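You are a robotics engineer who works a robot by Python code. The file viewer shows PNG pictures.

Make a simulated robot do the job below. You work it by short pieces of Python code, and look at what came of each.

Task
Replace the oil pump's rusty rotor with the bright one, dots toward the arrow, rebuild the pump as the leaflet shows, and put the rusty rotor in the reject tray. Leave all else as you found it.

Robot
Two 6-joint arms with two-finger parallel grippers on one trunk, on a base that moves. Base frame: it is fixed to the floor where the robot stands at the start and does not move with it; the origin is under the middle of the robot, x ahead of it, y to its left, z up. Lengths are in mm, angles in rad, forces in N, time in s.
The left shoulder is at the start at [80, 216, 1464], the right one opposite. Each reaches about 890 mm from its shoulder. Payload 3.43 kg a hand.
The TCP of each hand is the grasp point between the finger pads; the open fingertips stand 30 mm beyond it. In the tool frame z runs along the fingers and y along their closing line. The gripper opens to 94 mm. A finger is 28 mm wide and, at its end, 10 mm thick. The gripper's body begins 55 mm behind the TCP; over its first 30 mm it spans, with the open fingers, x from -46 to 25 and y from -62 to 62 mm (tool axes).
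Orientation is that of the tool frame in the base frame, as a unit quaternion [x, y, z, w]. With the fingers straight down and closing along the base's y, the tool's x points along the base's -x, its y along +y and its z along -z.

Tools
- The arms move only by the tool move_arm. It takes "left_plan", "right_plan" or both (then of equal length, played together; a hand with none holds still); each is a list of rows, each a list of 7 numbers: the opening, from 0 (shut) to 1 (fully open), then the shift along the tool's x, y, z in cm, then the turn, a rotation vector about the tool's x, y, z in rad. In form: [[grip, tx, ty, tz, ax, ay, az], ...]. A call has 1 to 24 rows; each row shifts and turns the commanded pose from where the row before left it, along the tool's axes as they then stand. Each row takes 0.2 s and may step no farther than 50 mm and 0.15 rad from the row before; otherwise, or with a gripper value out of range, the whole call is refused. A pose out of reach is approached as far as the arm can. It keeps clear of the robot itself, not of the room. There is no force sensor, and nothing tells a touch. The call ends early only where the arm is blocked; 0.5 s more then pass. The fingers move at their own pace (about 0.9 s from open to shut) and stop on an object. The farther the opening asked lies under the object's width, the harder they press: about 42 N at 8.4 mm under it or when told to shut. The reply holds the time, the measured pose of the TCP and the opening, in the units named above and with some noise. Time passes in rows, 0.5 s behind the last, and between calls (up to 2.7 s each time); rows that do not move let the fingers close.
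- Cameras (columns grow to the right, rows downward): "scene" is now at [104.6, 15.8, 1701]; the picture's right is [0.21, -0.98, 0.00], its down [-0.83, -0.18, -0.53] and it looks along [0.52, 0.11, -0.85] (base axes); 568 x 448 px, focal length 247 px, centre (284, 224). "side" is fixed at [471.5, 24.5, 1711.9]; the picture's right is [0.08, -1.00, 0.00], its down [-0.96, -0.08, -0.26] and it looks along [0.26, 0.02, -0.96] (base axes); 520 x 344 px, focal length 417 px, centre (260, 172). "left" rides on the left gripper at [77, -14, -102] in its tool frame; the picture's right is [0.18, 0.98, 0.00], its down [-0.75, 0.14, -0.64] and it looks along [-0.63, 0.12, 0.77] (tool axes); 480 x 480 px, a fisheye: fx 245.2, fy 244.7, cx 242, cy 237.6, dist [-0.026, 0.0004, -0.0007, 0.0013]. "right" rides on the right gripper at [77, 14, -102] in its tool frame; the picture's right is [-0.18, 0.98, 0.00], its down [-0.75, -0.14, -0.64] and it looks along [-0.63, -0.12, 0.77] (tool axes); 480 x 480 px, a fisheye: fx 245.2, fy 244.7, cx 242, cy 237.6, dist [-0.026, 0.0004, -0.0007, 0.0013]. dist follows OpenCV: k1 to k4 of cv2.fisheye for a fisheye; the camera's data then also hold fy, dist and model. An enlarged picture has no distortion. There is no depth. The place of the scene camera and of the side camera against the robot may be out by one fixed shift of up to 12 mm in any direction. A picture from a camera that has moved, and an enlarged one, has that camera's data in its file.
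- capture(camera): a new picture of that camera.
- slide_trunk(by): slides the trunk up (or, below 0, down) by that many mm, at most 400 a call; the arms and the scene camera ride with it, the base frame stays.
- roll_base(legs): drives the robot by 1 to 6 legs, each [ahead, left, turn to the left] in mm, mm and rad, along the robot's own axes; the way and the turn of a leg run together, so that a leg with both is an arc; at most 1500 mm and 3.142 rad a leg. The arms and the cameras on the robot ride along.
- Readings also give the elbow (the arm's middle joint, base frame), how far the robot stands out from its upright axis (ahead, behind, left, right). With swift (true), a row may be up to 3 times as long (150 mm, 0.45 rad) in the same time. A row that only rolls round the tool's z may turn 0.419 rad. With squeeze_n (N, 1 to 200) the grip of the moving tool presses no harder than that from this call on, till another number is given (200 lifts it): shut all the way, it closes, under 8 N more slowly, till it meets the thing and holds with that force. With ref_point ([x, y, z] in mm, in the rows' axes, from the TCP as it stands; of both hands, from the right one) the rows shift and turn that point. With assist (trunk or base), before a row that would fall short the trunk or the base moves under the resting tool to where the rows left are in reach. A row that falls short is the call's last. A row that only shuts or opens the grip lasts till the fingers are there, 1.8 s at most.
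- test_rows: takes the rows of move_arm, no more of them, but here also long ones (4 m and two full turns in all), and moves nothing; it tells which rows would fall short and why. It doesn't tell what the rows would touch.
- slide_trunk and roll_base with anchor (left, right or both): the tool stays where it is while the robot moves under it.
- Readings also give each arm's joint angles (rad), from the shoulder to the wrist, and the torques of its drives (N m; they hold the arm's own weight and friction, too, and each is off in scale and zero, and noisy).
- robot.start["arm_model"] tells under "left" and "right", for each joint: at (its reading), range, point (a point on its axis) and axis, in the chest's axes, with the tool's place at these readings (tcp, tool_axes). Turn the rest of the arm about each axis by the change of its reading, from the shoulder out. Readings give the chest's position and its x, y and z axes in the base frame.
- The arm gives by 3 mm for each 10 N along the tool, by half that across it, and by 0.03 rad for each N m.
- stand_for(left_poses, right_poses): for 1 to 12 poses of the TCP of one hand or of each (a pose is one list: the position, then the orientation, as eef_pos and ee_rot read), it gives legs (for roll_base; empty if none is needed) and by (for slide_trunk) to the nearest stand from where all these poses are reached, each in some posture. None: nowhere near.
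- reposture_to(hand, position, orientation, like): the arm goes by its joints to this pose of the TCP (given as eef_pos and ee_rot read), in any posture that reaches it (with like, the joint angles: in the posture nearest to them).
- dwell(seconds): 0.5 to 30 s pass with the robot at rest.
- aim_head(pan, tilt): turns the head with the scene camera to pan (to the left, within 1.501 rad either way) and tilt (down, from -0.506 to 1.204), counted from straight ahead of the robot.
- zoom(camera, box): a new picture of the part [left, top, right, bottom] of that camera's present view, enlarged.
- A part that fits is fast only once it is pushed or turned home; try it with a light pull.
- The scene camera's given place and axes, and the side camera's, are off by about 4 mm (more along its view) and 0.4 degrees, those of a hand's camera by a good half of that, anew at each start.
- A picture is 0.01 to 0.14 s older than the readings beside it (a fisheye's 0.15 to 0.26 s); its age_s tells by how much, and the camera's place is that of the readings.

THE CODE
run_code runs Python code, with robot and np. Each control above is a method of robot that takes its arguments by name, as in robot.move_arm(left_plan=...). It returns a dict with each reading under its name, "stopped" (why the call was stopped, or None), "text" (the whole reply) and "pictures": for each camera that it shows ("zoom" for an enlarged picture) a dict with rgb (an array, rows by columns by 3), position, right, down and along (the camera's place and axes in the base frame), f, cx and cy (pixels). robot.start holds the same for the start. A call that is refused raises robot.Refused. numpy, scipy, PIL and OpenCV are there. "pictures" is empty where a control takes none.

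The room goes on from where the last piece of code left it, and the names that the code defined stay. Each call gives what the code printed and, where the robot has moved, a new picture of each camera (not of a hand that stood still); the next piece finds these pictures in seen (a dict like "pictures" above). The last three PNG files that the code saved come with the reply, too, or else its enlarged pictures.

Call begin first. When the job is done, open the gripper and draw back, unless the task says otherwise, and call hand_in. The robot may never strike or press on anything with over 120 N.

Request:
begin()

```text
The code runs in /workdir/runs/start0.
clock: 0.0
left_eef_pos: [550.5, 372.9, 1041.5]
left_ee_rot: [0.0, 1.0, 0.0, 0.0]
left_grip_width: 94.2
left_joint angles: [0.325, 0.445, 0.0, 1.536, 0.0, -1.981, -0.325]
left_joint torques: [2.78, 17.08, 0.97, 6.76, -0.08, -0.05, -0.12]
left_elbow: [261.3, 274.9, 1155.4]
right_eef_pos: [440.8, -135.0, 991.9]
right_ee_rot: [-0.001, 1.0, 0.0, 0.0]
right_grip_width: 93.7
right_joint angles: [-0.22, 0.072, 0.0, 1.906, 0.0, -1.979, 0.22]
right_joint torques: [0.06, 14.1, 0.35, 6.02, -0.01, -0.03, -0.03]
right_elbow: [141.3, -201.8, 1107.6]
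trunk travel left (down, up): [-796.0, 44.0]
robot x, y, heading: [0.3, 2.7, 0.006]
stands out: [599.0, 332.0, 436.0, 304.0]
chest position: [0.4, 0.0, 1463.5]
chest axes: [[1.0, 0.0, -0.0002], [0.0, 1.0, 0.0], [0.0002, 0.0, 1.0]]
head pan, tilt: [0.209, 1.012]
at 0 s; pictures: scene, right, left, side
```

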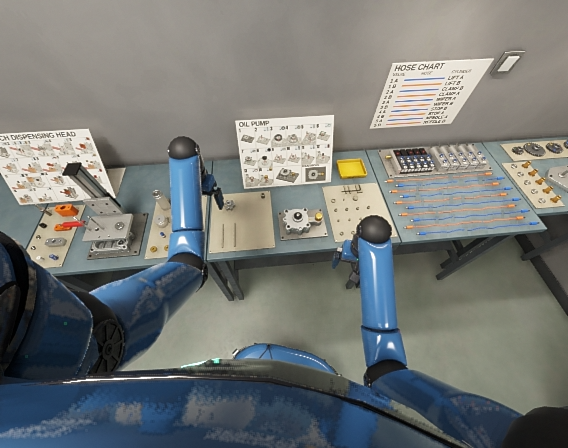

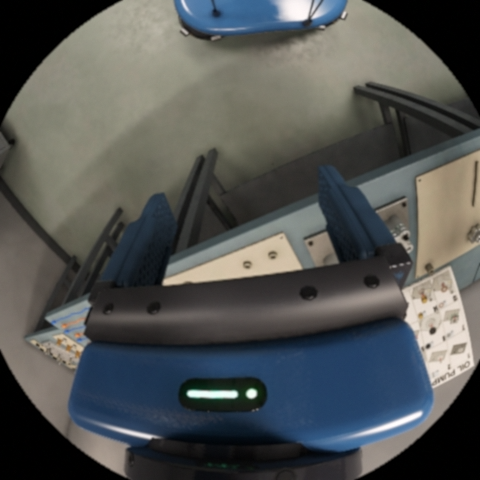

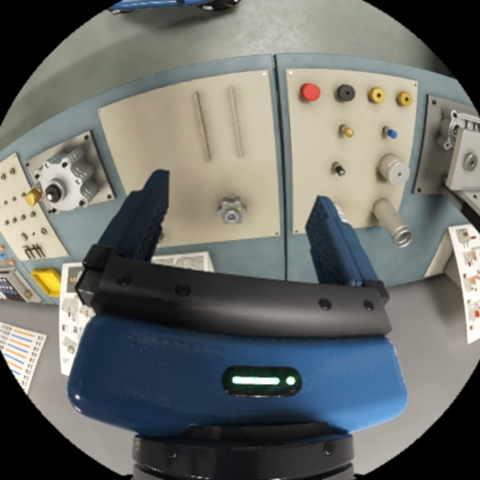

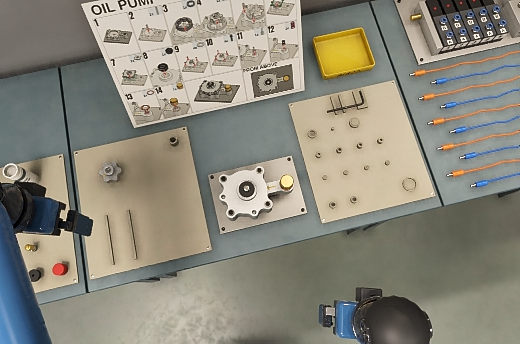

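```python
from PIL import Image
import json
def save(p,name):
    Image.fromarray(p['rgb']).save(name)
r=robot.zoom(camera='scene',box=[228,108,340,196]); save(r['pictures']['zoom'],'a.png'); print(r['text'])
r=robot.zoom(camera='side',box=[80,0,310,130]); save(r['pictures']['zoom'],'b.png')
r=robot.zoom(camera='side',box=[200,140,320,245]); save(r['pictures']['zoom'],'c.png')
print(r['pictures']['zoom']['rgb'].shape)
print({k:v for k,v in robot.start.items() if k not in('pictures','text')})
```

```text
5.07 times; it has an f, cx and cy of its own
(344, 520, 3)
{'stopped': None, 'clock': 0.0, 'left_eef_pos': [550.5, 372.9, 1041.5], 'left_ee_rot': [0.0, 1.0, 0.0, 0.0], 'left_grip_width': 94.2, 'left_joint angles': [0.325, 0.445, 0.0, 1.536, 0.0, -1.981, -0.325], 'left_joint torques': [2.78, 17.08, 0.97, 6.76, -0.08, -0.05, -0.12], 'left_elbow': [261.3, 274.9, 1155.4], 'right_eef_pos': [440.8, -135.0, 991.9], 'right_ee_rot': [-0.001, 1.0, 0.0, 0.0], 'right_grip_width': 93.7, 'right_joint angles': [-0.22, 0.072, 0.0, 1.906, 0.0, -1.979, 0.22], 'right_joint torques': [0.06, 14.1, 0.35, 6.02, -0.01, -0.03, -0.03], 'right_elbow': [141.3, -201.8, 1107.6], 'trunk travel left (down, up)': [-796.0, 44.0], 'robot x, y, heading': [0.3, 2.7, 0.006], 'stands out': [599.0, 332.0, 436.0, 304.0], 'chest position': [0.4, 0.0, 1463.5], 'chest axes': [[1.0, 0.0, -0.0002], [0.0, 1.0, 0.0], [0.0002, 0.0, 1.0]], 'head pan, tilt': [0.209, 1.012], 'arm_model': {'left': {'at': [0.32463, 0.44419, 0.0, 1.53659, 0.0, -1.98077, -0.32463], 'range': [[-1.8675, 1.8675], [-1.15192, 2.16421], [0.0, 0.0], [0.03491, 2.56563], [-2.86234, 2.86234], [-2.00713, 2.00713], [-3.00197, 3.00197]], 'point': [[79.7, 215.6, 102.1], [79.7, 215.6, 0.2], [124.0, 230.5, -97.9], [259.0, 275.9, -311.1], [361.4, 310.4, -304.5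], [549.0, 373.5, -218.4], [549.0, 373.5, -288.4]], 'axis': [[-0.0002, 0.0, 1.0], [0.319, -0.9477, 0.0], [0.0, 0.0, 0.0], [0.319, -0.9477, 0.0], [-0.8691, -0.2926, -0.3988], [0.319, -0.9477, 0.0], [-0.0002, -0.0001, 1.0]], 'slides': [False, False, False, False, False, False, False], 'tcp': [549.1, 373.6, -423.4], 'tool_axes': [[-1.0, 0.0, -0.0002], [0.0, 1.0, 0.0001], [0.0002, 0.0001, -1.0]]}, 'right': {'at': [-0.22026, 0.07191, 0.0, 1.90677, 0.0, -1.97851, 0.22026], 'range': [[-1.8675, 1.8675], [-1.15192, 2.16421], [0.0, 0.0], [0.03491, 2.56563], [-2.86234, 2.86234], [-2.00713, 2.00713], [-3.00197, 3.00197]], 'point': [[79.7, -215.7, 102.1], [79.7, -215.7, 0.2], [87.3, -214.0, -108.2], [141.2, -201.9, -358.6], [246.5, -178.4, -352.3], [440.0, -135.1, -266.6], [440.0, -135.1, -336.6]], 'axis': [[0.0002, 0.0, -1.0], [0.2184, -0.9759, 0.0], [0.0, 0.0, 0.0], [0.2184, -0.9759, 0.0], [0.8957, 0.2005, 0.3968], [0.2184, -0.9759, 0.0001], [0.0003, 0.0, -1.0]], 'slides': [False, False, False, False, False, False, False], 'tcp': [440.0, -135.1, -471.6], 'tool_axes': [[-1.0, 0.0, -0.0003], [0.0, 1.0, 0.0], [0.0003, 0.0, -1.0]]}}}
at 0 s; pictures: a.png, b.png, c.png
```

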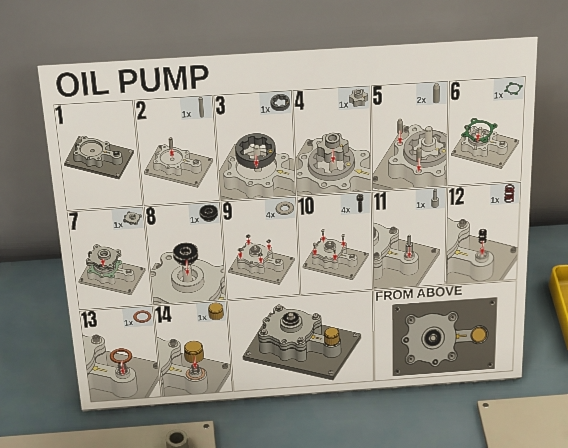

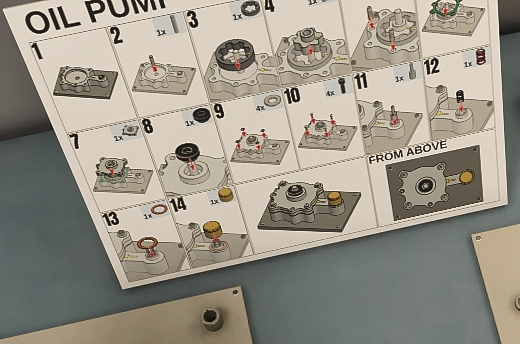

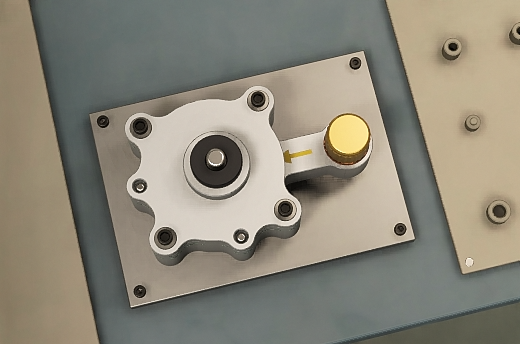

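```python
r=robot.zoom(camera='side',box=[280,80,440,230]); save(r['pictures']['zoom'],'a.png'); print(r['text'])
r=robot.zoom(camera='side',box=[70,120,220,280]); save(r['pictures']['zoom'],'b.png')
r=robot.zoom(camera='side',box=[305,85,385,140]); save(r['pictures']['zoom'],'c.png')
print({k:v for k,v in r['pictures']['zoom'].items() if k!='rgb'})
```

```text
2.29 times; it has an f, cx and cy of its own
{'position': array([ 471.5,   24.5, 1711.9]), 'right': array([ 0.0791, -0.9969,  0.    ]), 'down': array([-0.9616, -0.0763, -0.2635]), 'along': array([ 0.2626,  0.0208, -0.9647]), 'f': 2606.3, 'cx': -271.6, 'cy': 544.1, 'age_s': 0.094}
at 0 s; pictures: a.png, b.png, c.png
```

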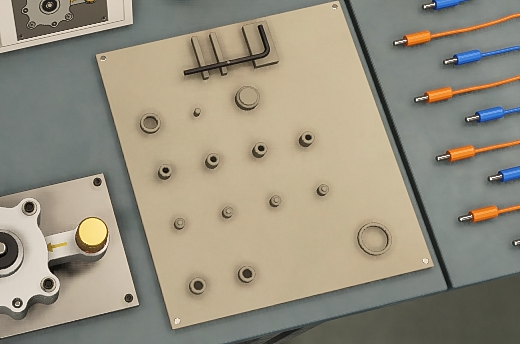

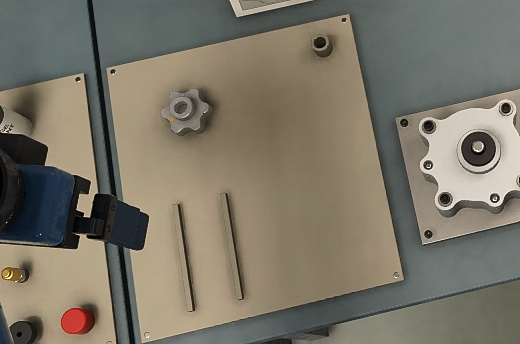

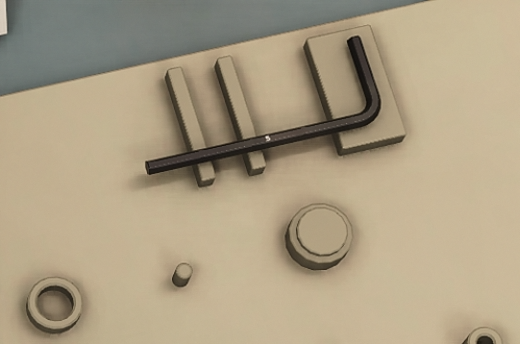

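```python
r=robot.zoom(camera='side',box=[88,5,168,60]); save(r['pictures']['zoom'],'a.png'); print(r['text'])
r=robot.zoom(camera='side',box=[160,0,240,53]); save(r['pictures']['zoom'],'b.png')
r=robot.zoom(camera='side',box=[225,0,305,53]); save(r['pictures']['zoom'],'c.png')
```

```text
6.25 times; it has an f, cx and cy of its own
at 0 s; pictures: a.png, b.png, c.png
```

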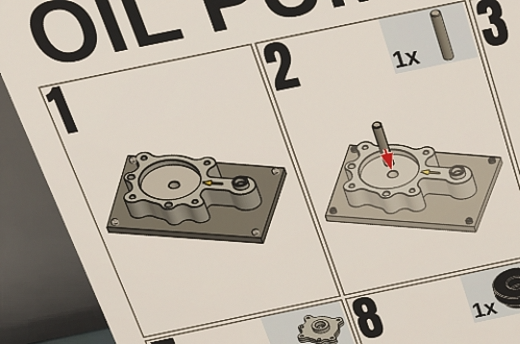

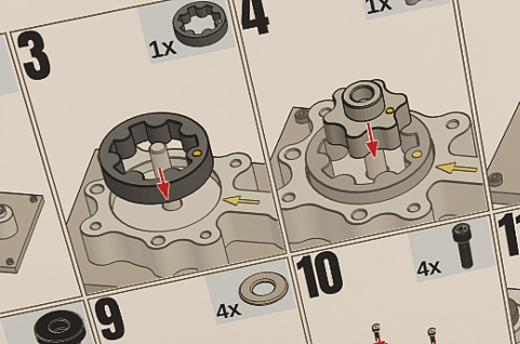

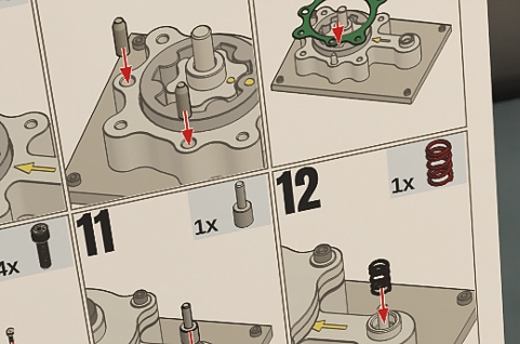

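```python
r=robot.zoom(camera='side',box=[105,45,185,98]); save(r['pictures']['zoom'],'a.png'); print(r['text'])
r=robot.zoom(camera='side',box=[170,35,250,88]); save(r['pictures']['zoom'],'b.png')
r=robot.zoom(camera='side',box=[230,50,310,103]); save(r['pictures']['zoom'],'c.png')
```

```text
6.49 times; it has an f, cx and cy of its own
at 0 s; pictures: a.png, b.png, c.png
```

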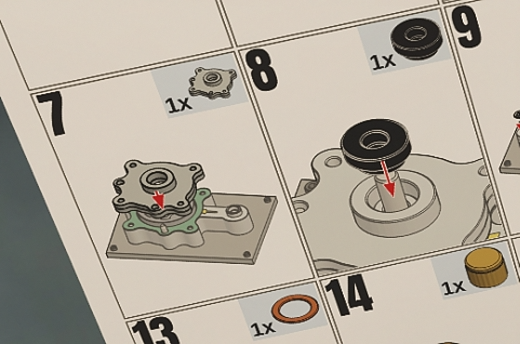

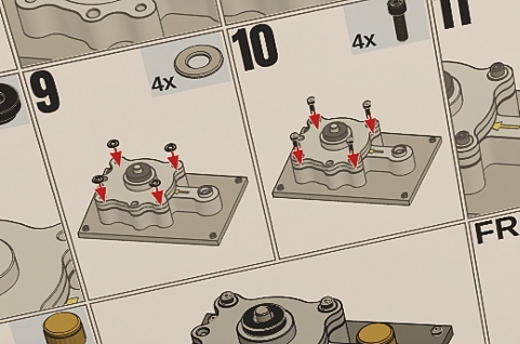

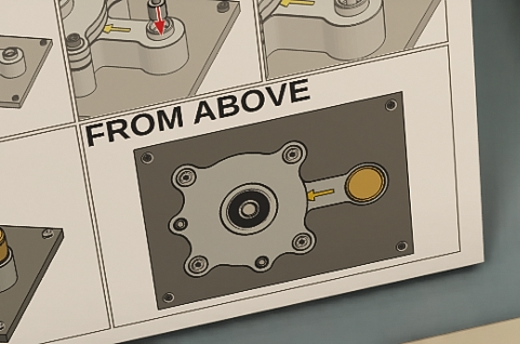

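```python
import time, cv2
from scipy.spatial.transform import Rotation as Rot
from scipy.optimize import least_squares
np.set_printoptions(precision=3,suppress=True,linewidth=160)
def ray(p,u,v):
    if p.get('dist') is not None and p.get('model'):
        K=np.array([[p['f'],0,p['cx']],[0,p.get('fy',p['f']),p['cy']],[0,0,1.]])
        x=(u-p['cx'])/p['f']; y=(v-p['cy'])/p.get('fy',p['f'])
        td=np.hypot(x,y); k=p['dist']; t=td
        for i in range(20):
            t=td/(1+k[0]*t**2+k[1]*t**4+k[2]*t**6+k[3]*t**8)
        s=np.sin(t)/max(td,1e-9)
        d=np.array(p['right'])*x*s+np.array(p['down'])*y*s+np.array(p['along'])*np.cos(t)
    else:
        d=np.array(p['right'])*(u-p['cx'])/p['f']+np.array(p['down'])*(v-p['cy'])/p['f']+np.array(p['along'])
    return np.array(p['position'],float),d/np.linalg.norm(d)
def proj(p,X):
    X=np.asarray(X,float); d=X-np.array(p['position'])
    x=d@np.array(p['right']); y=d@np.array(p['down']); z=d@np.array(p['along'])
    if p.get('dist') is not None and p.get('model'):
        r=np.hypot(x,y); t=np.arctan2(r,z); k=p['dist']
        td=t*(1+k[0]*t**2+k[1]*t**4+k[2]*t**6+k[3]*t**8)
        r=np.maximum(r,1e-9)
        return np.stack([p['cx']+p['f']*td*x/r,p['cy']+p.get('fy',p['f'])*td*y/r],-1)
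    return np.stack([p['cx']+p['f']*x/z,p['cy']+p['f']*y/z],-1)
def onz(p,u,v,z):
    o,d=ray(p,u,v); return o+d*(z-o[2])/d[2]
def tri(obs):
    A=np.zeros((3,3));b=np.zeros(3);rs=[]
    for p,u,v in obs:
        o,d=ray(p,u,v);M=np.eye(3)-np.outer(d,d);A+=M;b+=M@o;rs.append((o,M))
    X=np.linalg.solve(A,b)
    return X,[round(float(np.linalg.norm(M@(X-o))),2) for o,M in rs]
S=robot.start['pictures']
for k in S: print(k,{a:b for a,b in S[k].items() if a!='rgb'})
zs=robot.zoom(camera='side',box=[200,140,320,245])['pictures']['zoom']
zc=robot.zoom(camera='scene',box=[270,195,340,250])['pictures']['zoom']
save(zs,'a.png');save(zc,'b.png')
zl=robot.zoom(camera='left',box=[15,115,135,235])['pictures']['zoom'];save(zl,'c.png')
print({a:b for a,b in zl.items() if a!='rgb'})
```

```text
scene {'position': array([ 104.6,   15.8, 1701. ]), 'right': array([ 0.207, -0.978,  0.   ]), 'down': array([-0.83 , -0.176, -0.53 ]), 'along': array([ 0.518,  0.11 , -0.848]), 'f': 247.1, 'cx': 284.0, 'cy': 224.0, 'age_s': 0.032}
right {'position': array([ 366.1, -119.5, 1094.7]), 'right': array([ 0.184,  0.983, -0.002]), 'down': array([ 0.753, -0.14 ,  0.643]), 'along': array([ 0.631, -0.12 , -0.766]), 'f': 245.2, 'cx': 242.0, 'cy': 237.6, 'fy': 244.7, 'dist': array([-0.026,  0.   , -0.001,  0.001]), 'model': 'fisheye', 'age_s': 0.237}
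left {'position': array([ 473. ,  359.4, 1143.3]), 'right': array([-0.184,  0.983,  0.001]), 'down': array([0.753, 0.141, 0.643]), 'along': array([ 0.631,  0.119, -0.766]), 'f': 245.2, 'cx': 242.0, 'cy': 237.6, 'fy': 244.7, 'dist': array([-0.026,  0.   , -0.001,  0.001]), 'model': 'fisheye', 'age_s': 0.176}
side {'position': array([ 471.5,   24.5, 1711.9]), 'right': array([ 0.079, -0.997,  0.   ]), 'down': array([-0.962, -0.076, -0.264]), 'along': array([ 0.263,  0.021, -0.965]), 'f': 416.7, 'cx': 260.0, 'cy': 172.0, 'age_s': 0.094}
{'position': array([ 473. ,  359.4, 1143.3]), 'right': array([-0.184,  0.983,  0.001]), 'down': array([0.753, 0.141, 0.643]), 'along': array([ 0.631,  0.119, -0.766]), 'f': 402.7, 'cx': 668.7, 'cy': 423.1, 'age_s': 0.176}
at 0 s; pictures: a.png, b.png, c.png
```

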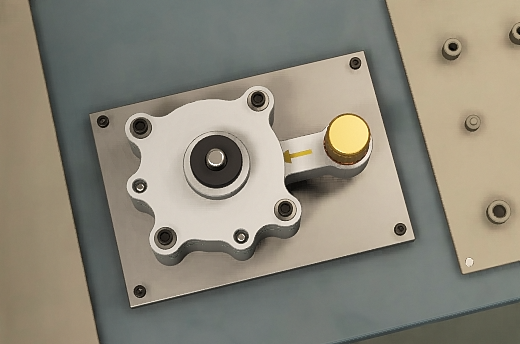

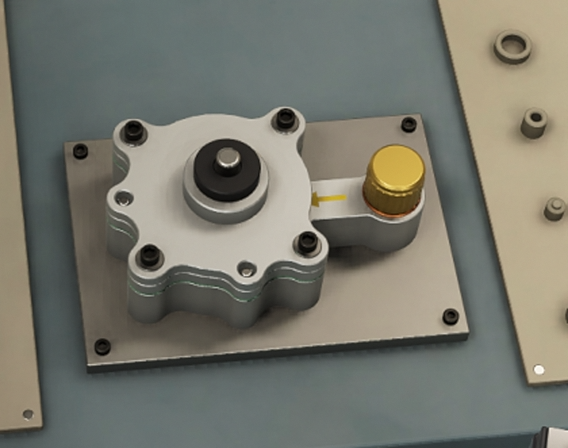

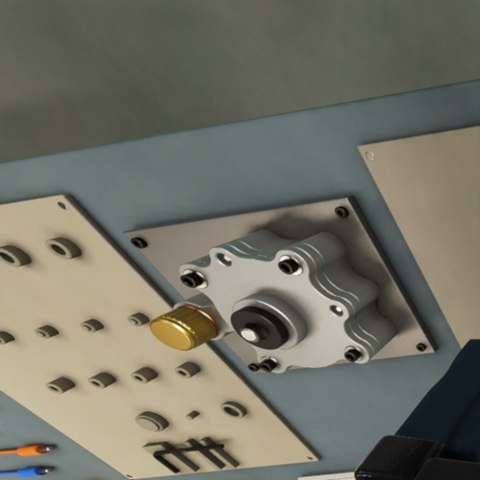

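```python
pts={'shaft':[(215,158),(227,157),(249,336)],
'sFL':[(141,127),(132,130),(352,356)],
'sFR':[(258,99),(286,117),(266,366)],
'sNL':[(165,236),(149,257),(287,266)],
'sNR':[(285,209),(308,242),(188,280)],
'cap':[(348,133),(396,166),(172,335)],
'pNL':[(140,291),(102,346),(341,212)],
'pNR':[(400,229),(451,316),(138,243)],
'pFL':[(103,121),(80,151),(421,348)]}
for k,v in pts.items():
    print(k,tri([(zs,*v[0]),(zc,*v[1]),(zl,*v[2])]), tri([(zs,*v[0]),(zc,*v[1])])[0])
```

```text
shaft (array([669.125,  74.148, 868.707]), [7.65, 3.81, 4.35]) [660.066  71.993 884.914]
sFL (array([691.105, 126.537, 845.461]), [8.23, 4.49, 4.17]) [681.923 123.239 861.889]
sFR (array([716.132,  50.411, 845.011]), [7.24, 3.81, 3.74]) [706.442  48.73  861.949]
sNL (array([620.001, 102.875, 843.316]), [6.88, 4.15, 3.99]) [613.975 101.065 854.245]
sNR (array([644.113,  26.878, 844.423]), [6.99, 3.67, 4.2]) [636.525  25.941 858.385]
cap (array([697.186, -10.254, 845.924]), [6.99, 3.98, 3.47]) [688.424 -10.571 861.716]
pNL (array([590.419, 120.526, 795.707]), [7.89, 4.62, 4.49]) [583.366 118.019 810.924]
pNR (array([646.725, -52.298, 793.765]), [7.3, 3.79, 4.48]) [638.372 -51.786 810.039]
pFL (array([704.626, 158.129, 798.047]), [7.75, 4.07, 4.11]) [696.23  154.562 813.004]
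at 0 s; pictures: none, as the robot has not moved
```

```python
sd=S['side']
P0=np.array([660.,72,0]); ang=np.arctan2(638.4-583.4,118+51.8); print(ang)
A=np.array([np.cos(ang),np.sin(ang),0]);L=np.array([-np.sin(ang),np.cos(ang),0])
for k,(u,v,z) in dict(edge1=(160,277,795),edge2=(440,207,795),rotor=(109,170,820),rail1=(109,240,805),rail2=(131,234,805),tray=(344,52,800),key=(345,108,810),leaf1=(135,127,795),leaf2=(304,90,795),tube1=(317,155,810),tube4=(379,140,810),pin1=(324,177,810),sealrest=(409,184,800),shaftrest=(174,141,810)).items():
    X=onz(sd,u,v,z); print(k,X,'ahead,left',(X-P0)@A,(X-P0)@L)
print(P0@A,P0@L)
AM=robot.start['arm_model']
def fk(h,q):
    m=AM[h]; R=np.eye(3); t=np.zeros(3)
    for i in range(7):
        a=np.array(m['axis'][i]); 
        if np.linalg.norm(a)<.5: continue
        a=a/np.linalg.norm(a); p=np.array(m['point'][i])
        Ri=Rot.from_rotvec(a*(q[i]-m['at'][i])).as_matrix()
        t=t+R@(p-Ri@p); R=R@Ri
    return R@np.array(m['tcp'])+t, R@np.array(m['tool_axes']).T
def ik(h,pos,R,q0):
    m=AM[h]; idx=[0,1,3,4,5,6]
    def f(x):
        q=np.zeros(7);q[idx]=x;p,Rr=fk(h,q)
        return np.r_[(p-pos)/100,Rot.from_matrix(Rr@R.T).as_rotvec()]
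    rg=np.array(m['range'])[idx]
    s=least_squares(f,np.clip(np.array(q0)[idx],rg[:,0]+1e-3,rg[:,1]-1e-3),bounds=(rg[:,0],rg[:,1]))
    q=np.zeros(7);q[idx]=s.x
    return q,np.linalg.norm(s.fun)
Rd=Rot.from_quat([0,1,0,0]).as_matrix()
for dz in (-380,-420,-460,-500,-540,-580,-620):
    ok=[r for r in range(250,720,20) if ik('right',np.array([80+r,-216,dz]),Rd,AM['right']['at'])[1]<1e-3]
    print(dz,ok[0],ok[-1])
```

```text
0.3132461527671476
edge1 [472.668 238.64  795.   ] ahead,left -126.86593788550728 216.25736048297048
edge2 [ 672.194 -362.238  795.   ] ahead,left -122.20967264132891 -416.865034124106
rotor [692.339 378.52  820.   ] ahead,left 125.21907797064158 281.6384973275089
rail1 [540.812 357.126 805.   ] ahead,left -25.5269776580131 307.97879694264867
rail2 [557.355 311.829 805.   ] ahead,left -23.7475117536872 259.7886609772588
tray [1041.389 -137.794  800.   ] ahead,left 298.1820823387914 -317.1097477786226
key [ 887.623 -142.205  810.   ] ahead,left 150.53900065207705 -273.923156725682
leaf1 [807.135 345.807 795.   ] ahead,left 224.34869091738213 215.1436054756399
leaf2 [933.723 -45.258 795.   ] ahead,left 224.27036289528434 -195.8992635472867
tube1 [767.091 -81.817 810.   ] ahead,left 54.48156829132575 -179.33151597845074
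tube4 [ 814.353 -221.904  810.   ] ahead,left 56.27627306692794 -327.1654500478433
pin1 [716.772 -99.647 810.   ] ahead,left 1.116662867903886 -180.7890200328116
sealrest [ 718.345 -292.376  800.   ] ahead,left -56.77570860106383 -364.62378019062703
shaftrest [774.786 246.106 810.   ] ahead,left 162.8510547151826 130.26248003925153
650.069957440883 -134.88161636341908
-380 550 650
-420 490 630
-460 390 630
-500 250 610
-540 250 590
-580 250 570
-620 250 530
at 0 s; pictures: none, as the robot has not moved
```

```python
for z in (150,250,350): print(onz(S['scene'],285,345,z))
r=robot.roll_base(legs=[[0,0,0.313],[0,-135,0],[160,0,0]])
print(r['text'])
r=robot.aim_head(pan=0,tilt=1.05)
```

```text
[262.841  43.536 150.   ]
[252.638  41.748 250.   ]
[242.436  39.959 350.   ]
clock: 3.9
left_eef_pos: [604.4, 444.1, 1039.9]
left_ee_rot: [-0.155, 0.988, -0.001, -0.002]
left_grip_width: 94.2
left_joint angles: [0.325, 0.445, 0.0, 1.536, 0.0, -1.981, -0.325]
left_joint torques: [3.04, 17.05, 0.99, 6.77, -0.03, -0.08, -0.12]
left_elbow: [356.2, 260.0, 1154.4]
right_eef_pos: [656.4, -73.4, 990.9]
right_ee_rot: [-0.155, 0.988, 0.0, -0.002]
right_grip_width: 93.7
right_joint angles: [-0.22, 0.073, 0.0, 1.906, 0.0, -1.979, 0.22]
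right_joint torques: [0.14, 13.16, 0.67, 5.8, -0.02, -0.1, -0.03]
right_elbow: [393.2, -228.5, 1108.1]
trunk travel left (down, up): [-796.0, 44.0]
robot x, y, heading: [191.0, -83.9, 0.309]
stands out: [601.0, 377.0, 436.0, 375.0]
chest position: [195.8, -78.7, 1464.6]
chest axes: [[0.9522, 0.3055, -0.0019], [-0.3055, 0.9522, -0.0006], [0.0016, 0.0011, 1.0]]
head pan, tilt: [0.209, 1.012]
at 5 s; pictures: scene, right, left, side
```

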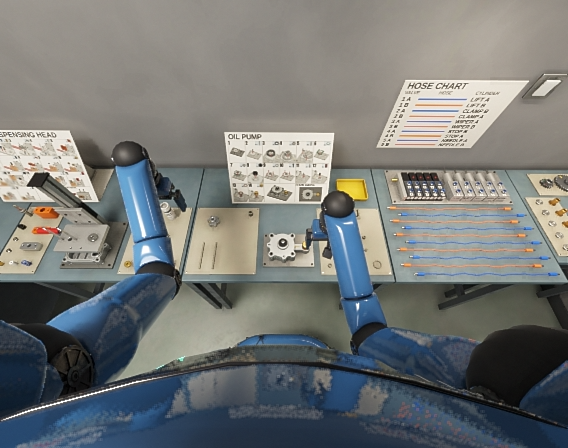

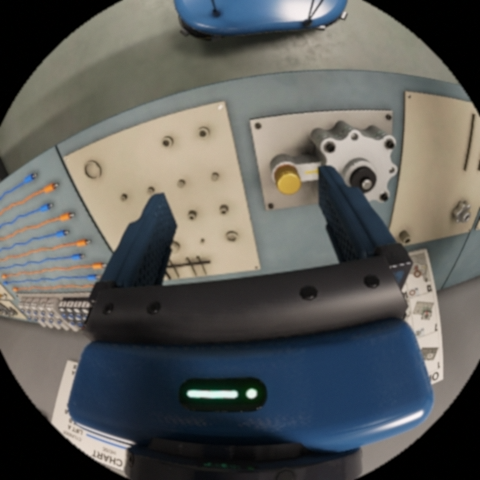

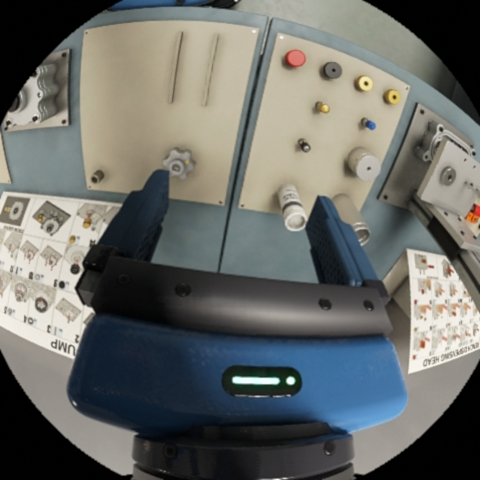

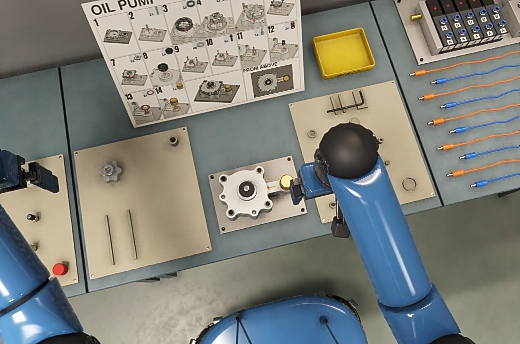

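```python
log=[]
for i in range(6):
    r=robot.dwell(seconds=0.5); print(r['right_eef_pos'],r['right_ee_rot'],r['left_eef_pos'],r['left_ee_rot'],r['chest position'],r['chest axes'][2],r['right_grip_width'])
print(r.keys())
for i in range(3):
    p=robot.capture(camera='right')['pictures']['right']; print(p['position'],p['right'].tolist(),p['along'].tolist())
```

```text
[655.2, -74.7, 992.1] [-0.155, 0.988, 0.001, -0.001] [603.4, 442.9, 1039.8] [-0.155, 0.988, -0.001, 0.0] [193.2, -81.0, 1464.0] [0.0, 0.0, 1.0] 93.7
[655.4, -74.6, 992.0] [-0.155, 0.988, 0.001, -0.001] [603.6, 443.0, 1039.6] [-0.155, 0.988, -0.001, 0.0] [193.4, -80.9, 1464.0] [0.0002, 0.0001, 1.0] 93.7
[655.4, -74.6, 992.0] [-0.155, 0.988, 0.001, -0.001] [603.6, 443.0, 1039.6] [-0.155, 0.988, -0.001, 0.0] [193.5, -80.8, 1464.0] [0.0002, 0.0001, 1.0] 93.7
[655.4, -74.6, 992.0] [-0.155, 0.988, 0.001, -0.001] [603.6, 443.0, 1039.6] [-0.155, 0.988, -0.001, 0.0] [193.4, -80.9, 1464.0] [0.0002, 0.0001, 1.0] 93.7
[655.4, -74.6, 992.0] [-0.155, 0.988, 0.001, -0.001] [603.6, 443.0, 1039.6] [-0.155, 0.988, -0.001, 0.0] [193.4, -80.9, 1464.0] [0.0002, 0.0001, 1.0] 93.7
[655.4, -74.6, 992.0] [-0.155, 0.988, 0.001, -0.001] [603.6, 443.0, 1039.6] [-0.155, 0.988, -0.001, 0.0] [193.4, -80.9, 1464.0] [0.0002, 0.0001, 1.0] 93.7
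dict_keys(['stopped', 'text', 'clock', 'left_eef_pos', 'left_ee_rot', 'left_grip_width', 'left_joint angles', 'left_joint torques', 'left_elbow', 'right_eef_pos', 'right_ee_rot', 'right_grip_width', 'right_joint angles', 'right_joint torques', 'right_elbow', 'trunk travel left (down, up)', 'robot x, y, heading', 'stands out', 'chest position', 'chest axes', 'head pan, tilt', 'pictures'])
[ 578.3  -83.8 1095.2] [-0.1253, 0.9921, -0.0001] [0.6364, 0.0803, -0.7672]
[ 578.3  -83.8 1095.2] [-0.1253, 0.9921, -0.0001] [0.6364, 0.0803, -0.7672]
[ 578.3  -83.8 1095.2] [-0.1253, 0.9921, -0.0001] [0.6364, 0.0803, -0.7672]
at 8 s; pictures: scene, side
```

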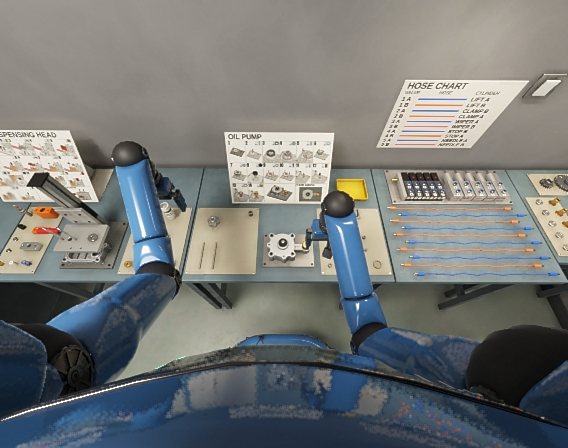

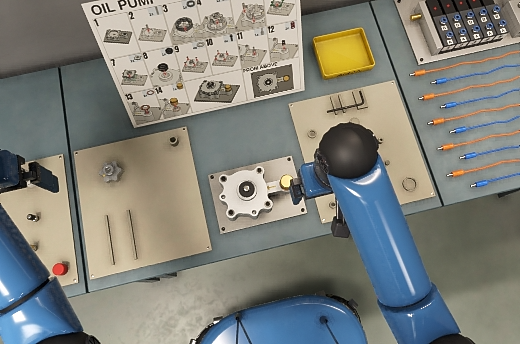

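```python
YAW=0.313; O=np.array([665.,73,0]); RW=Rot.from_euler('z',YAW).as_matrix()
def toW(p): return RW.T@(np.asarray(p,float)-O)
def toB(p): return RW@np.asarray(p,float)+O
def picW(p):
    q=dict(p); q['position']=toW(p['position'])
    for k in('right','down','along'): q[k]=RW.T@np.asarray(p[k])
    return q
st={}
def upd(r):
    st.update({k:v for k,v in r.items() if k not in('pictures',)})
    return r
def meas(h):
    return toW(st[h+'_eef_pos']), RW.T@Rot.from_quat(st[h+'_ee_rot']).as_matrix()
def Rz(a): return Rot.from_euler('z',a).as_matrix()
def Ry(a): return Rot.from_euler('y',a).as_matrix()
def Rx(a): return Rot.from_euler('x',a).as_matrix()
def down(yaw=0): return Rz(yaw)@Rd
def yawof(R): return np.arctan2(-R[1,0],-R[0,0])
C={};G={'left':1.,'right':1.}
def sync(h=None):
    for k in ([h] if h else ['left','right']): C[k]=meas(k)
def show(h):
    p,R=meas(h); e=p-C[h][0]; er=Rot.from_matrix(R@C[h][1].T).as_rotvec()
    print(h,'pos',p.round(2),'yaw %.3f'%yawof(R),'z',R[:,2].round(3),'err',e.round(2),er.round(4),'w',st[h+'_grip_width'],'q',st[h+'_joint angles'],'stop',st['stopped'])
def interp(p0,R0,p1,R1,step=30,astep=0.12):
    rv=Rot.from_matrix(R0.T@R1).as_rotvec()
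    n=int(max(1,np.ceil(np.linalg.norm(p1-p0)/step),np.ceil(np.linalg.norm(rv)/astep)))
    return [(p0+(p1-p0)*i/n,R0@Rot.from_rotvec(rv*i/n).as_matrix()) for i in range(1,n+1)]
def rows_of(p,R,poses,g):
    rows=[]
    for i,(p1,R1) in enumerate(poses):
        gi=g[i] if isinstance(g,(list,tuple)) else g
        rows.append([float(gi)]+(R.T@(p1-p)/10).tolist()+Rot.from_matrix(R.T@R1).as_rotvec().tolist()); p,R=p1,R1
    return rows
class Stop(Exception): pass
def play(h,poses,g=None,**kw):
    if g is not None: G[h]=g
    for i in range(0,len(poses),24):
        ch=poses[i:i+24]
        r=upd(robot.move_arm(**{h+'_plan':rows_of(*C[h],ch,G[h])},**kw))
        C[h]=ch[-1]
        if r['stopped']:
            print('STOPPED',r['stopped']); show(h); sync(h); raise Stop(r['stopped'])
    return r
def go(h,p=None,R=None,g=None,step=30,astep=0.12,**kw):
    p=C[h][0] if p is None else np.asarray(p,float); R=C[h][1] if R is None else R
    return play(h,interp(*C[h],p,R,step,astep),g,**kw)
def rel(h,d,**kw): return go(h,C[h][0]+np.asarray(d,float),**kw)
def cap(c): return picW(robot.capture(camera=c)['pictures'][c])
def zoom(c,box): return picW(robot.zoom(camera=c,box=[int(round(b)) for b in box])['pictures']['zoom'])
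def zat(c,X,half=40,p=None):
    p=p or cap(c); u,v=proj(p,X); H,W_=p['rgb'].shape[:2]
    hx=half*W_/H
    u=np.clip(u,hx,W_-hx);v=np.clip(v,half,H-half)
    return zoom(c,[u-hx,v-half,u+hx,v+half])
upd(robot.slide_trunk(by=-40)); upd(robot.dwell(seconds=1)); sync(); show('left');show('right')
go('right',[10,-20,960],down(0)); show('right')
go('right'); show('right')
go('right'); show('right')
print(st['text'])
```

```text
left pos [  55.1   370.64 1000.5 ] yaw -0.002 z [-0.    -0.002 -1.   ] err [0. 0. 0.] [0. 0. 0.] w 94.2 q [0.325, 0.445, 0.0, 1.536, 0.0, -1.981, -0.325] stop None
right pos [ -55.59 -137.99  951.6 ] yaw -0.002 z [-0.002  0.002 -1.   ] err [0. 0. 0.] [0. 0. 0.] w 93.7 q [-0.22, 0.073, 0.0, 1.906, 0.0, -1.977, 0.22] stop None
right pos [ 11.92 -18.36 959.8 ] yaw -0.004 z [-0.002 -0.002 -1.   ] err [ 1.92  1.64 -0.2 ] [-0.002  0.002 -0.004] w 93.7 q [-0.44, 0.351, 0.0, 1.553, -0.002, -1.904, 0.44] stop None
right pos [ 11.02 -19.86 960.2 ] yaw -0.004 z [-0.002  0.    -1.   ] err [1.02 0.14 0.2 ] [ 0.     0.002 -0.004] w 93.7 q [-0.438, 0.349, 0.0, 1.555, 0.0, -1.904, 0.438] stop None
right pos [ 10.44 -18.41 960.1 ] yaw -0.004 z [-0.002  0.    -1.   ] err [0.44 1.59 0.1 ] [ 0.     0.002 -0.004] w 93.7 q [-0.438, 0.349, 0.0, 1.557, 0.0, -1.904, 0.438] stop None
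clock: 12.2
left_eef_pos: [602.7, 443.9, 1000.6]
left_ee_rot: [-0.155, 0.988, -0.001, 0.0]
left_grip_width: 94.2
left_joint angles: [0.325, 0.445, 0.0, 1.534, 0.0, -1.981, -0.325]
left_joint torques: [2.9, 17.16, 1.13, 6.79, -0.07, -0.09, -0.1]
left_elbow: [356.4, 261.3, 1114.5]
right_eef_pos: [680.6, 58.7, 960.1]
right_ee_rot: [-0.154, 0.988, 0.0, -0.001]
right_grip_width: 93.7
right_joint angles: [-0.438, 0.349, 0.0, 1.557, 0.0, -1.904, 0.438]
right_joint torques: [-0.09, 20.17, 0.33, 5.59, 0.03, -0.08, -0.06]
right_elbow: [451.8, -153.1, 1099.3]
right joints allow a turn about the tool's z of: [2.443, -3.316]
trunk travel left (down, up): [-756.0, 84.0]
robot x, y, heading: [190.5, -84.1, 0.309]
stands out: [600.0, 377.0, 436.0, 375.0]
chest position: [193.5, -79.5, 1424.0]
chest axes: [[0.9522, 0.3054, -0.0005], [-0.3054, 0.9522, -0.0004], [0.0004, 0.0005, 1.0]]
head pan, tilt: [0.002, 1.052]
at 12 s; pictures: scene, right, left, side
```

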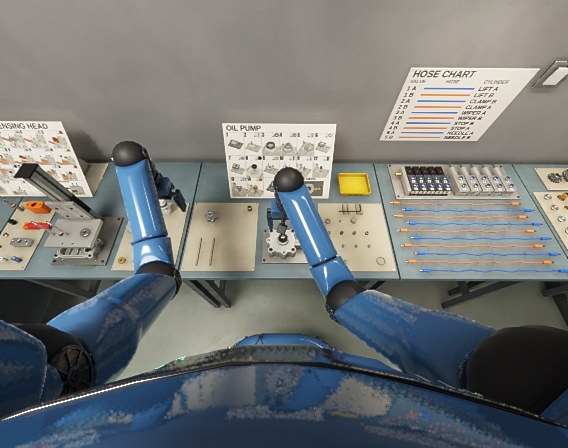

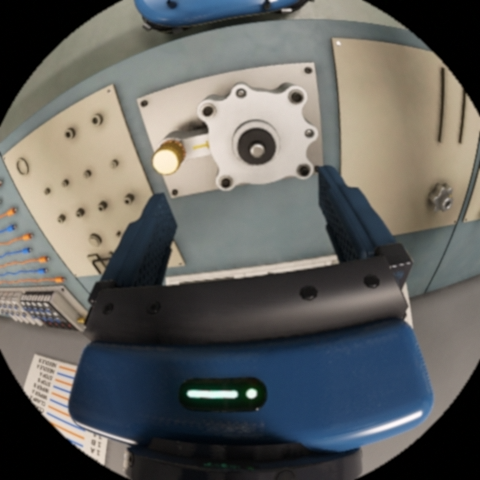

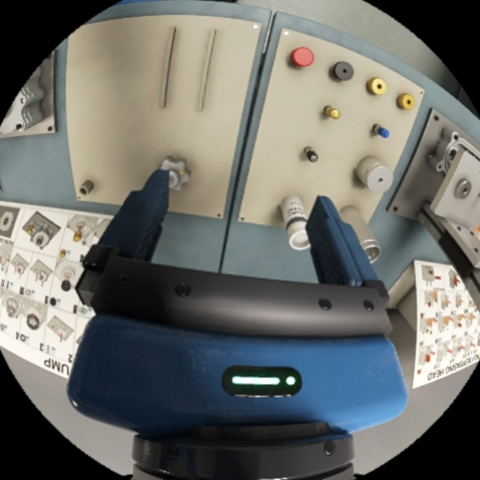

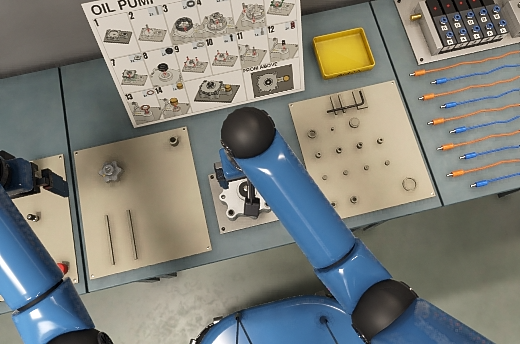

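```python
ims=[]
def snap():
    z=zoom('right',[200,80,330,210]); ims.append(z)
    g=lambda a: cv2.cvtColor(a['rgb'],cv2.COLOR_RGB2GRAY).astype(np.float32)
    s,_=cv2.phaseCorrelate(g(ims[0]),g(z))
    X=onz(ims[0],240,240,850)
    print('cam',z['position'].round(2),'shift px',np.round(s,2),'pred',(proj(z,X)-240).round(2),'f',z['f'],st['chest position'],st['chest axes'][2],meas('right')[0].round(2))
snap()
for i in range(3):
    upd(robot.dwell(seconds=0.7)); snap()
for i in range(3):
    go('right'); snap()
rel('right',[0,-30,0]);rel('right',[0,30,0]);snap()
for i in range(4):
    upd(robot.dwell(seconds=0.5)); snap()
save(ims[-1],'a.png')
```

```text
cam [ -65.02   -3.13 1063.2 ] shift px [-0. -0.] pred [ 0.02 -0.  ] f 688.7 [193.5, -79.5, 1424.0] [0.0004, 0.0005, 1.0] [ 10.44 -18.41 960.1 ]
cam [ -65.21   -3.39 1063.2 ] shift px [-0.37 -0.15] pred [0.93 0.59] f 688.7 [193.4, -79.8, 1424.0] [0.0003, 0.0003, 1.0] [ 10.16 -18.63 960.1 ]
cam [ -65.24   -3.48 1063.2 ] shift px [-0.55 -0.16] pred [1.21 0.6 ] f 688.7 [193.4, -79.9, 1424.0] [0.0002, 0.0002, 1.0] [ 10.13 -18.73 960.1 ]
cam [ -65.24   -3.48 1063.2 ] shift px [-0.53 -0.19] pred [1.2  0.53] f 688.7 [193.3, -79.9, 1424.0] [0.0002, 0.0002, 1.0] [ 10.13 -18.73 960.2 ]
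cam [ -65.24   -3.48 1063.2 ] shift px [-0.51 -0.19] pred [1.2 0.6] f 688.7 [193.3, -79.9, 1424.0] [0.0002, 0.0001, 1.0] [ 10.13 -18.73 960.2 ]
cam [ -65.24   -3.48 1063.2 ] shift px [-0.52 -0.22] pred [1.2  0.54] f 688.7 [193.3, -79.9, 1424.0] [0.0002, 0.0002, 1.0] [ 10.13 -18.73 960.2 ]
cam [ -65.24   -3.48 1063.2 ] shift px [-0.52 -0.2 ] pred [1.13 0.53] f 688.7 [193.3, -79.9, 1424.0] [0.0002, 0.0001, 1.0] [ 10.13 -18.73 960.2 ]
cam [ -64.26   -3.38 1064.  ] shift px [-0.11 -6.13] pred [ 0.43 -3.84] f 688.7 [193.1, -80.8, 1425.6] [0.0003, 0.0, 1.0] [ 12.21 -18.14 961.  ]
cam [ -64.23   -3.28 1063.9 ] shift px [ 1.09 -6.21] pred [-0.22 -3.56] f 688.7 [193.4, -80.2, 1424.8] [0.0002, 0.0004, 1.0] [ 12.24 -18.05 961.  ]
cam [ -64.29   -3.47 1063.9 ] shift px [ 1.55 -5.97] pred [ 0.45 -3.39] f 688.7 [193.4, -80.5, 1424.8] [0.0002, 0.0003, 1.0] [ 12.08 -18.2  960.9 ]
cam [ -64.35   -3.66 1063.9 ] shift px [ 0.97 -5.86] pred [ 0.98 -3.31] f 688.7 [193.4, -80.7, 1424.8] [0.0002, 0.0001, 1.0] [ 12.12 -18.43 960.9 ]
cam [ -64.35   -3.66 1063.9 ] shift px [ 0.66 -5.88] pred [ 0.98 -3.31] f 688.7 [193.4, -80.7, 1424.8] [0.0002, 0.0001, 1.0] [ 12.15 -18.33 961.  ]
at 19 s; pictures: scene, side, a.png
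```

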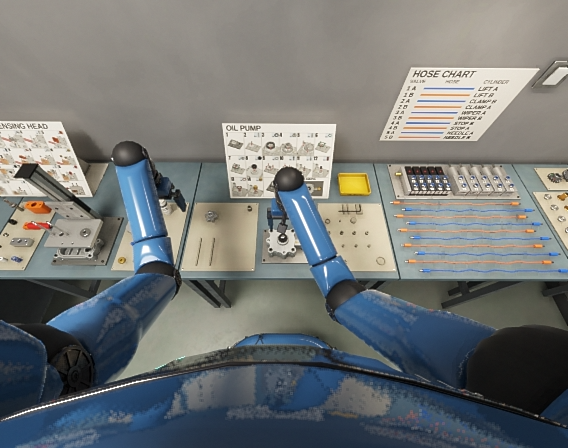

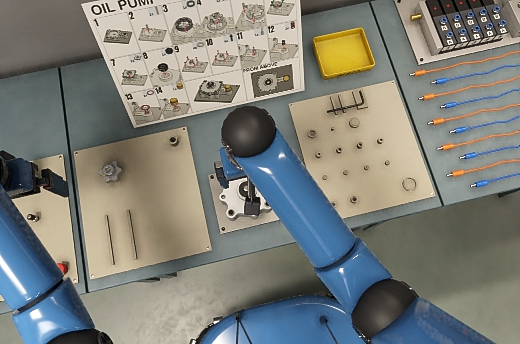

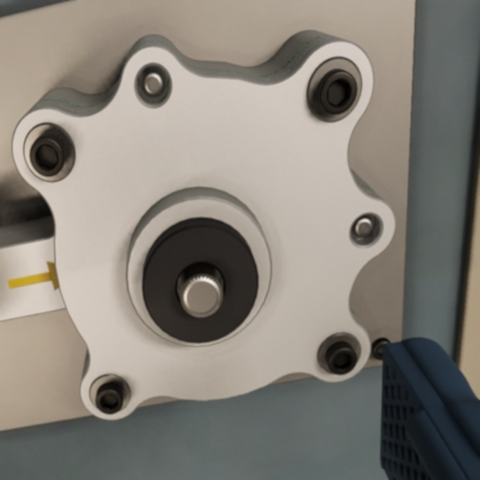

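```python
def rest(t=1.5): return upd(robot.dwell(seconds=t))
def mosaic(c,X,half=70,n=2):
    p=cap(c); u,v=proj(p,X); out=[]
    s=2*half/n
    for i in range(n):
        for j in range(n):
            b=np.array([u-half+j*s-3,v-half+i*s-3,u-half+(j+1)*s+3,v-half+(i+1)*s+3])
            b=np.clip(b,0,480)
            if b[2]-b[0]>15 and b[3]-b[1]>15: out.append(zoom(c,b))
    return [p]+out
def ortho(ps,cen,z,size=160,res=5,grid=10,marks=None):
    if isinstance(ps,dict): ps=[ps]
    n=int(size*res); a=(np.arange(n)-(n-1)/2)/res
    Y,X=np.meshgrid(cen[1]-a,cen[0]-a)
    P=np.stack([X,Y,np.full_like(X,z)],-1)
    out=np.zeros((n,n,3),np.uint8)
    for p in ps:
        uv=proj(p,P).astype(np.float32); H,W_=p['rgb'].shape[:2]
        m=(uv[...,0]>=0)&(uv[...,0]<=W_-1)&(uv[...,1]>=0)&(uv[...,1]<=H-1)&((P-p['position'])@p['along']>0)
        im=cv2.remap(p['rgb'],uv[...,0]-PO,uv[...,1]-PO,cv2.INTER_CUBIC,borderMode=cv2.BORDER_REPLICATE); out[m]=im[m]
    px=lambda x,y:(int(round((cen[1]-y)*res+(n-1)/2)),int(round((cen[0]-x)*res+(n-1)/2)))
    if grid:
        for g in np.arange(np.ceil((cen[0]-size/2)/grid)*grid,cen[0]+size/2,grid):
            v=px(g,0)[1]; cv2.line(out,(0,v),(6,v),(255,0,0),1); cv2.putText(out,'%d'%g,(7,v+4),0,0.35,(255,0,0),1)
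        for g in np.arange(np.ceil((cen[1]-size/2)/grid)*grid,cen[1]+size/2,grid):
            u=px(0,g)[0]; cv2.line(out,(u,0),(u,6),(255,0,0),1); cv2.putText(out,'%d'%g,(u-10,17),0,0.35,(255,0,0),1)
    for m in marks or []:
        if len(m)>2: cv2.circle(out,px(m[0],m[1]),int(m[2]*res),(0,255,0),1,cv2.LINE_AA)
        cv2.drawMarker(out,px(m[0],m[1]),(0,255,0),cv2.MARKER_CROSS,7,1)
    return out
PO=0.0
def sv(a,name): Image.fromarray(a).save(name)
V=[]
for yaw in (0,1.57,3.1,-1.57):
    go('right',np.array([0,0,935.])+Rz(yaw)@np.array([20,0,0]),down(yaw)); rest(2); show('right')
    V.append(dict(m=mosaic('right',[0,0,845],80,2),pose=meas('right'),yaw=yaw))
go('right',[0,0,935],down(0))
ims=[ortho(v['m'],[0,0],845,150,4) for v in V]
sv(np.vstack([np.hstack(ims[:2]),np.hstack(ims[2:])]),'a.png')
```

```text
right pos [ 20.86   1.45 936.8 ] yaw -0.004 z [-0.002  0.    -1.   ] err [0.86 1.45 1.8 ] [ 0.     0.002 -0.004] w 93.7 q [-0.466, 0.387, 0.0, 1.421, 0.0, -1.806, 0.466] stop None
right pos [  0.64  20.81 935.  ] yaw 1.569 z [-0.004 -0.001 -1.   ] err [ 0.62  0.81 -0.  ] [-0.001  0.004 -0.001] w 93.7 q [-0.522, 0.363, 0.0, 1.456, 0.0, -1.822, -1.051] stop None
right pos [-19.38   3.12 935.9 ] yaw 3.099 z [-0.004 -0.001 -1.   ] err [0.6  2.29 0.9 ] [-0.001  0.004 -0.001] w 93.7 q [-0.508, 0.29, 0.0, 1.567, -0.002, -1.859, -2.595] stop None
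right pos [-14.59  -2.21 936.2 ] yaw -2.782 z [-0.002 -0.004 -1.   ] err [-14.61  17.79   1.2 ] [-0.005 -0.001 -1.212] w 93.7 q [-0.496, 0.293, 0.0, 1.559, -0.003, -1.855, -3.009] stop None
at 36 s; pictures: scene, right, side, a.png
```

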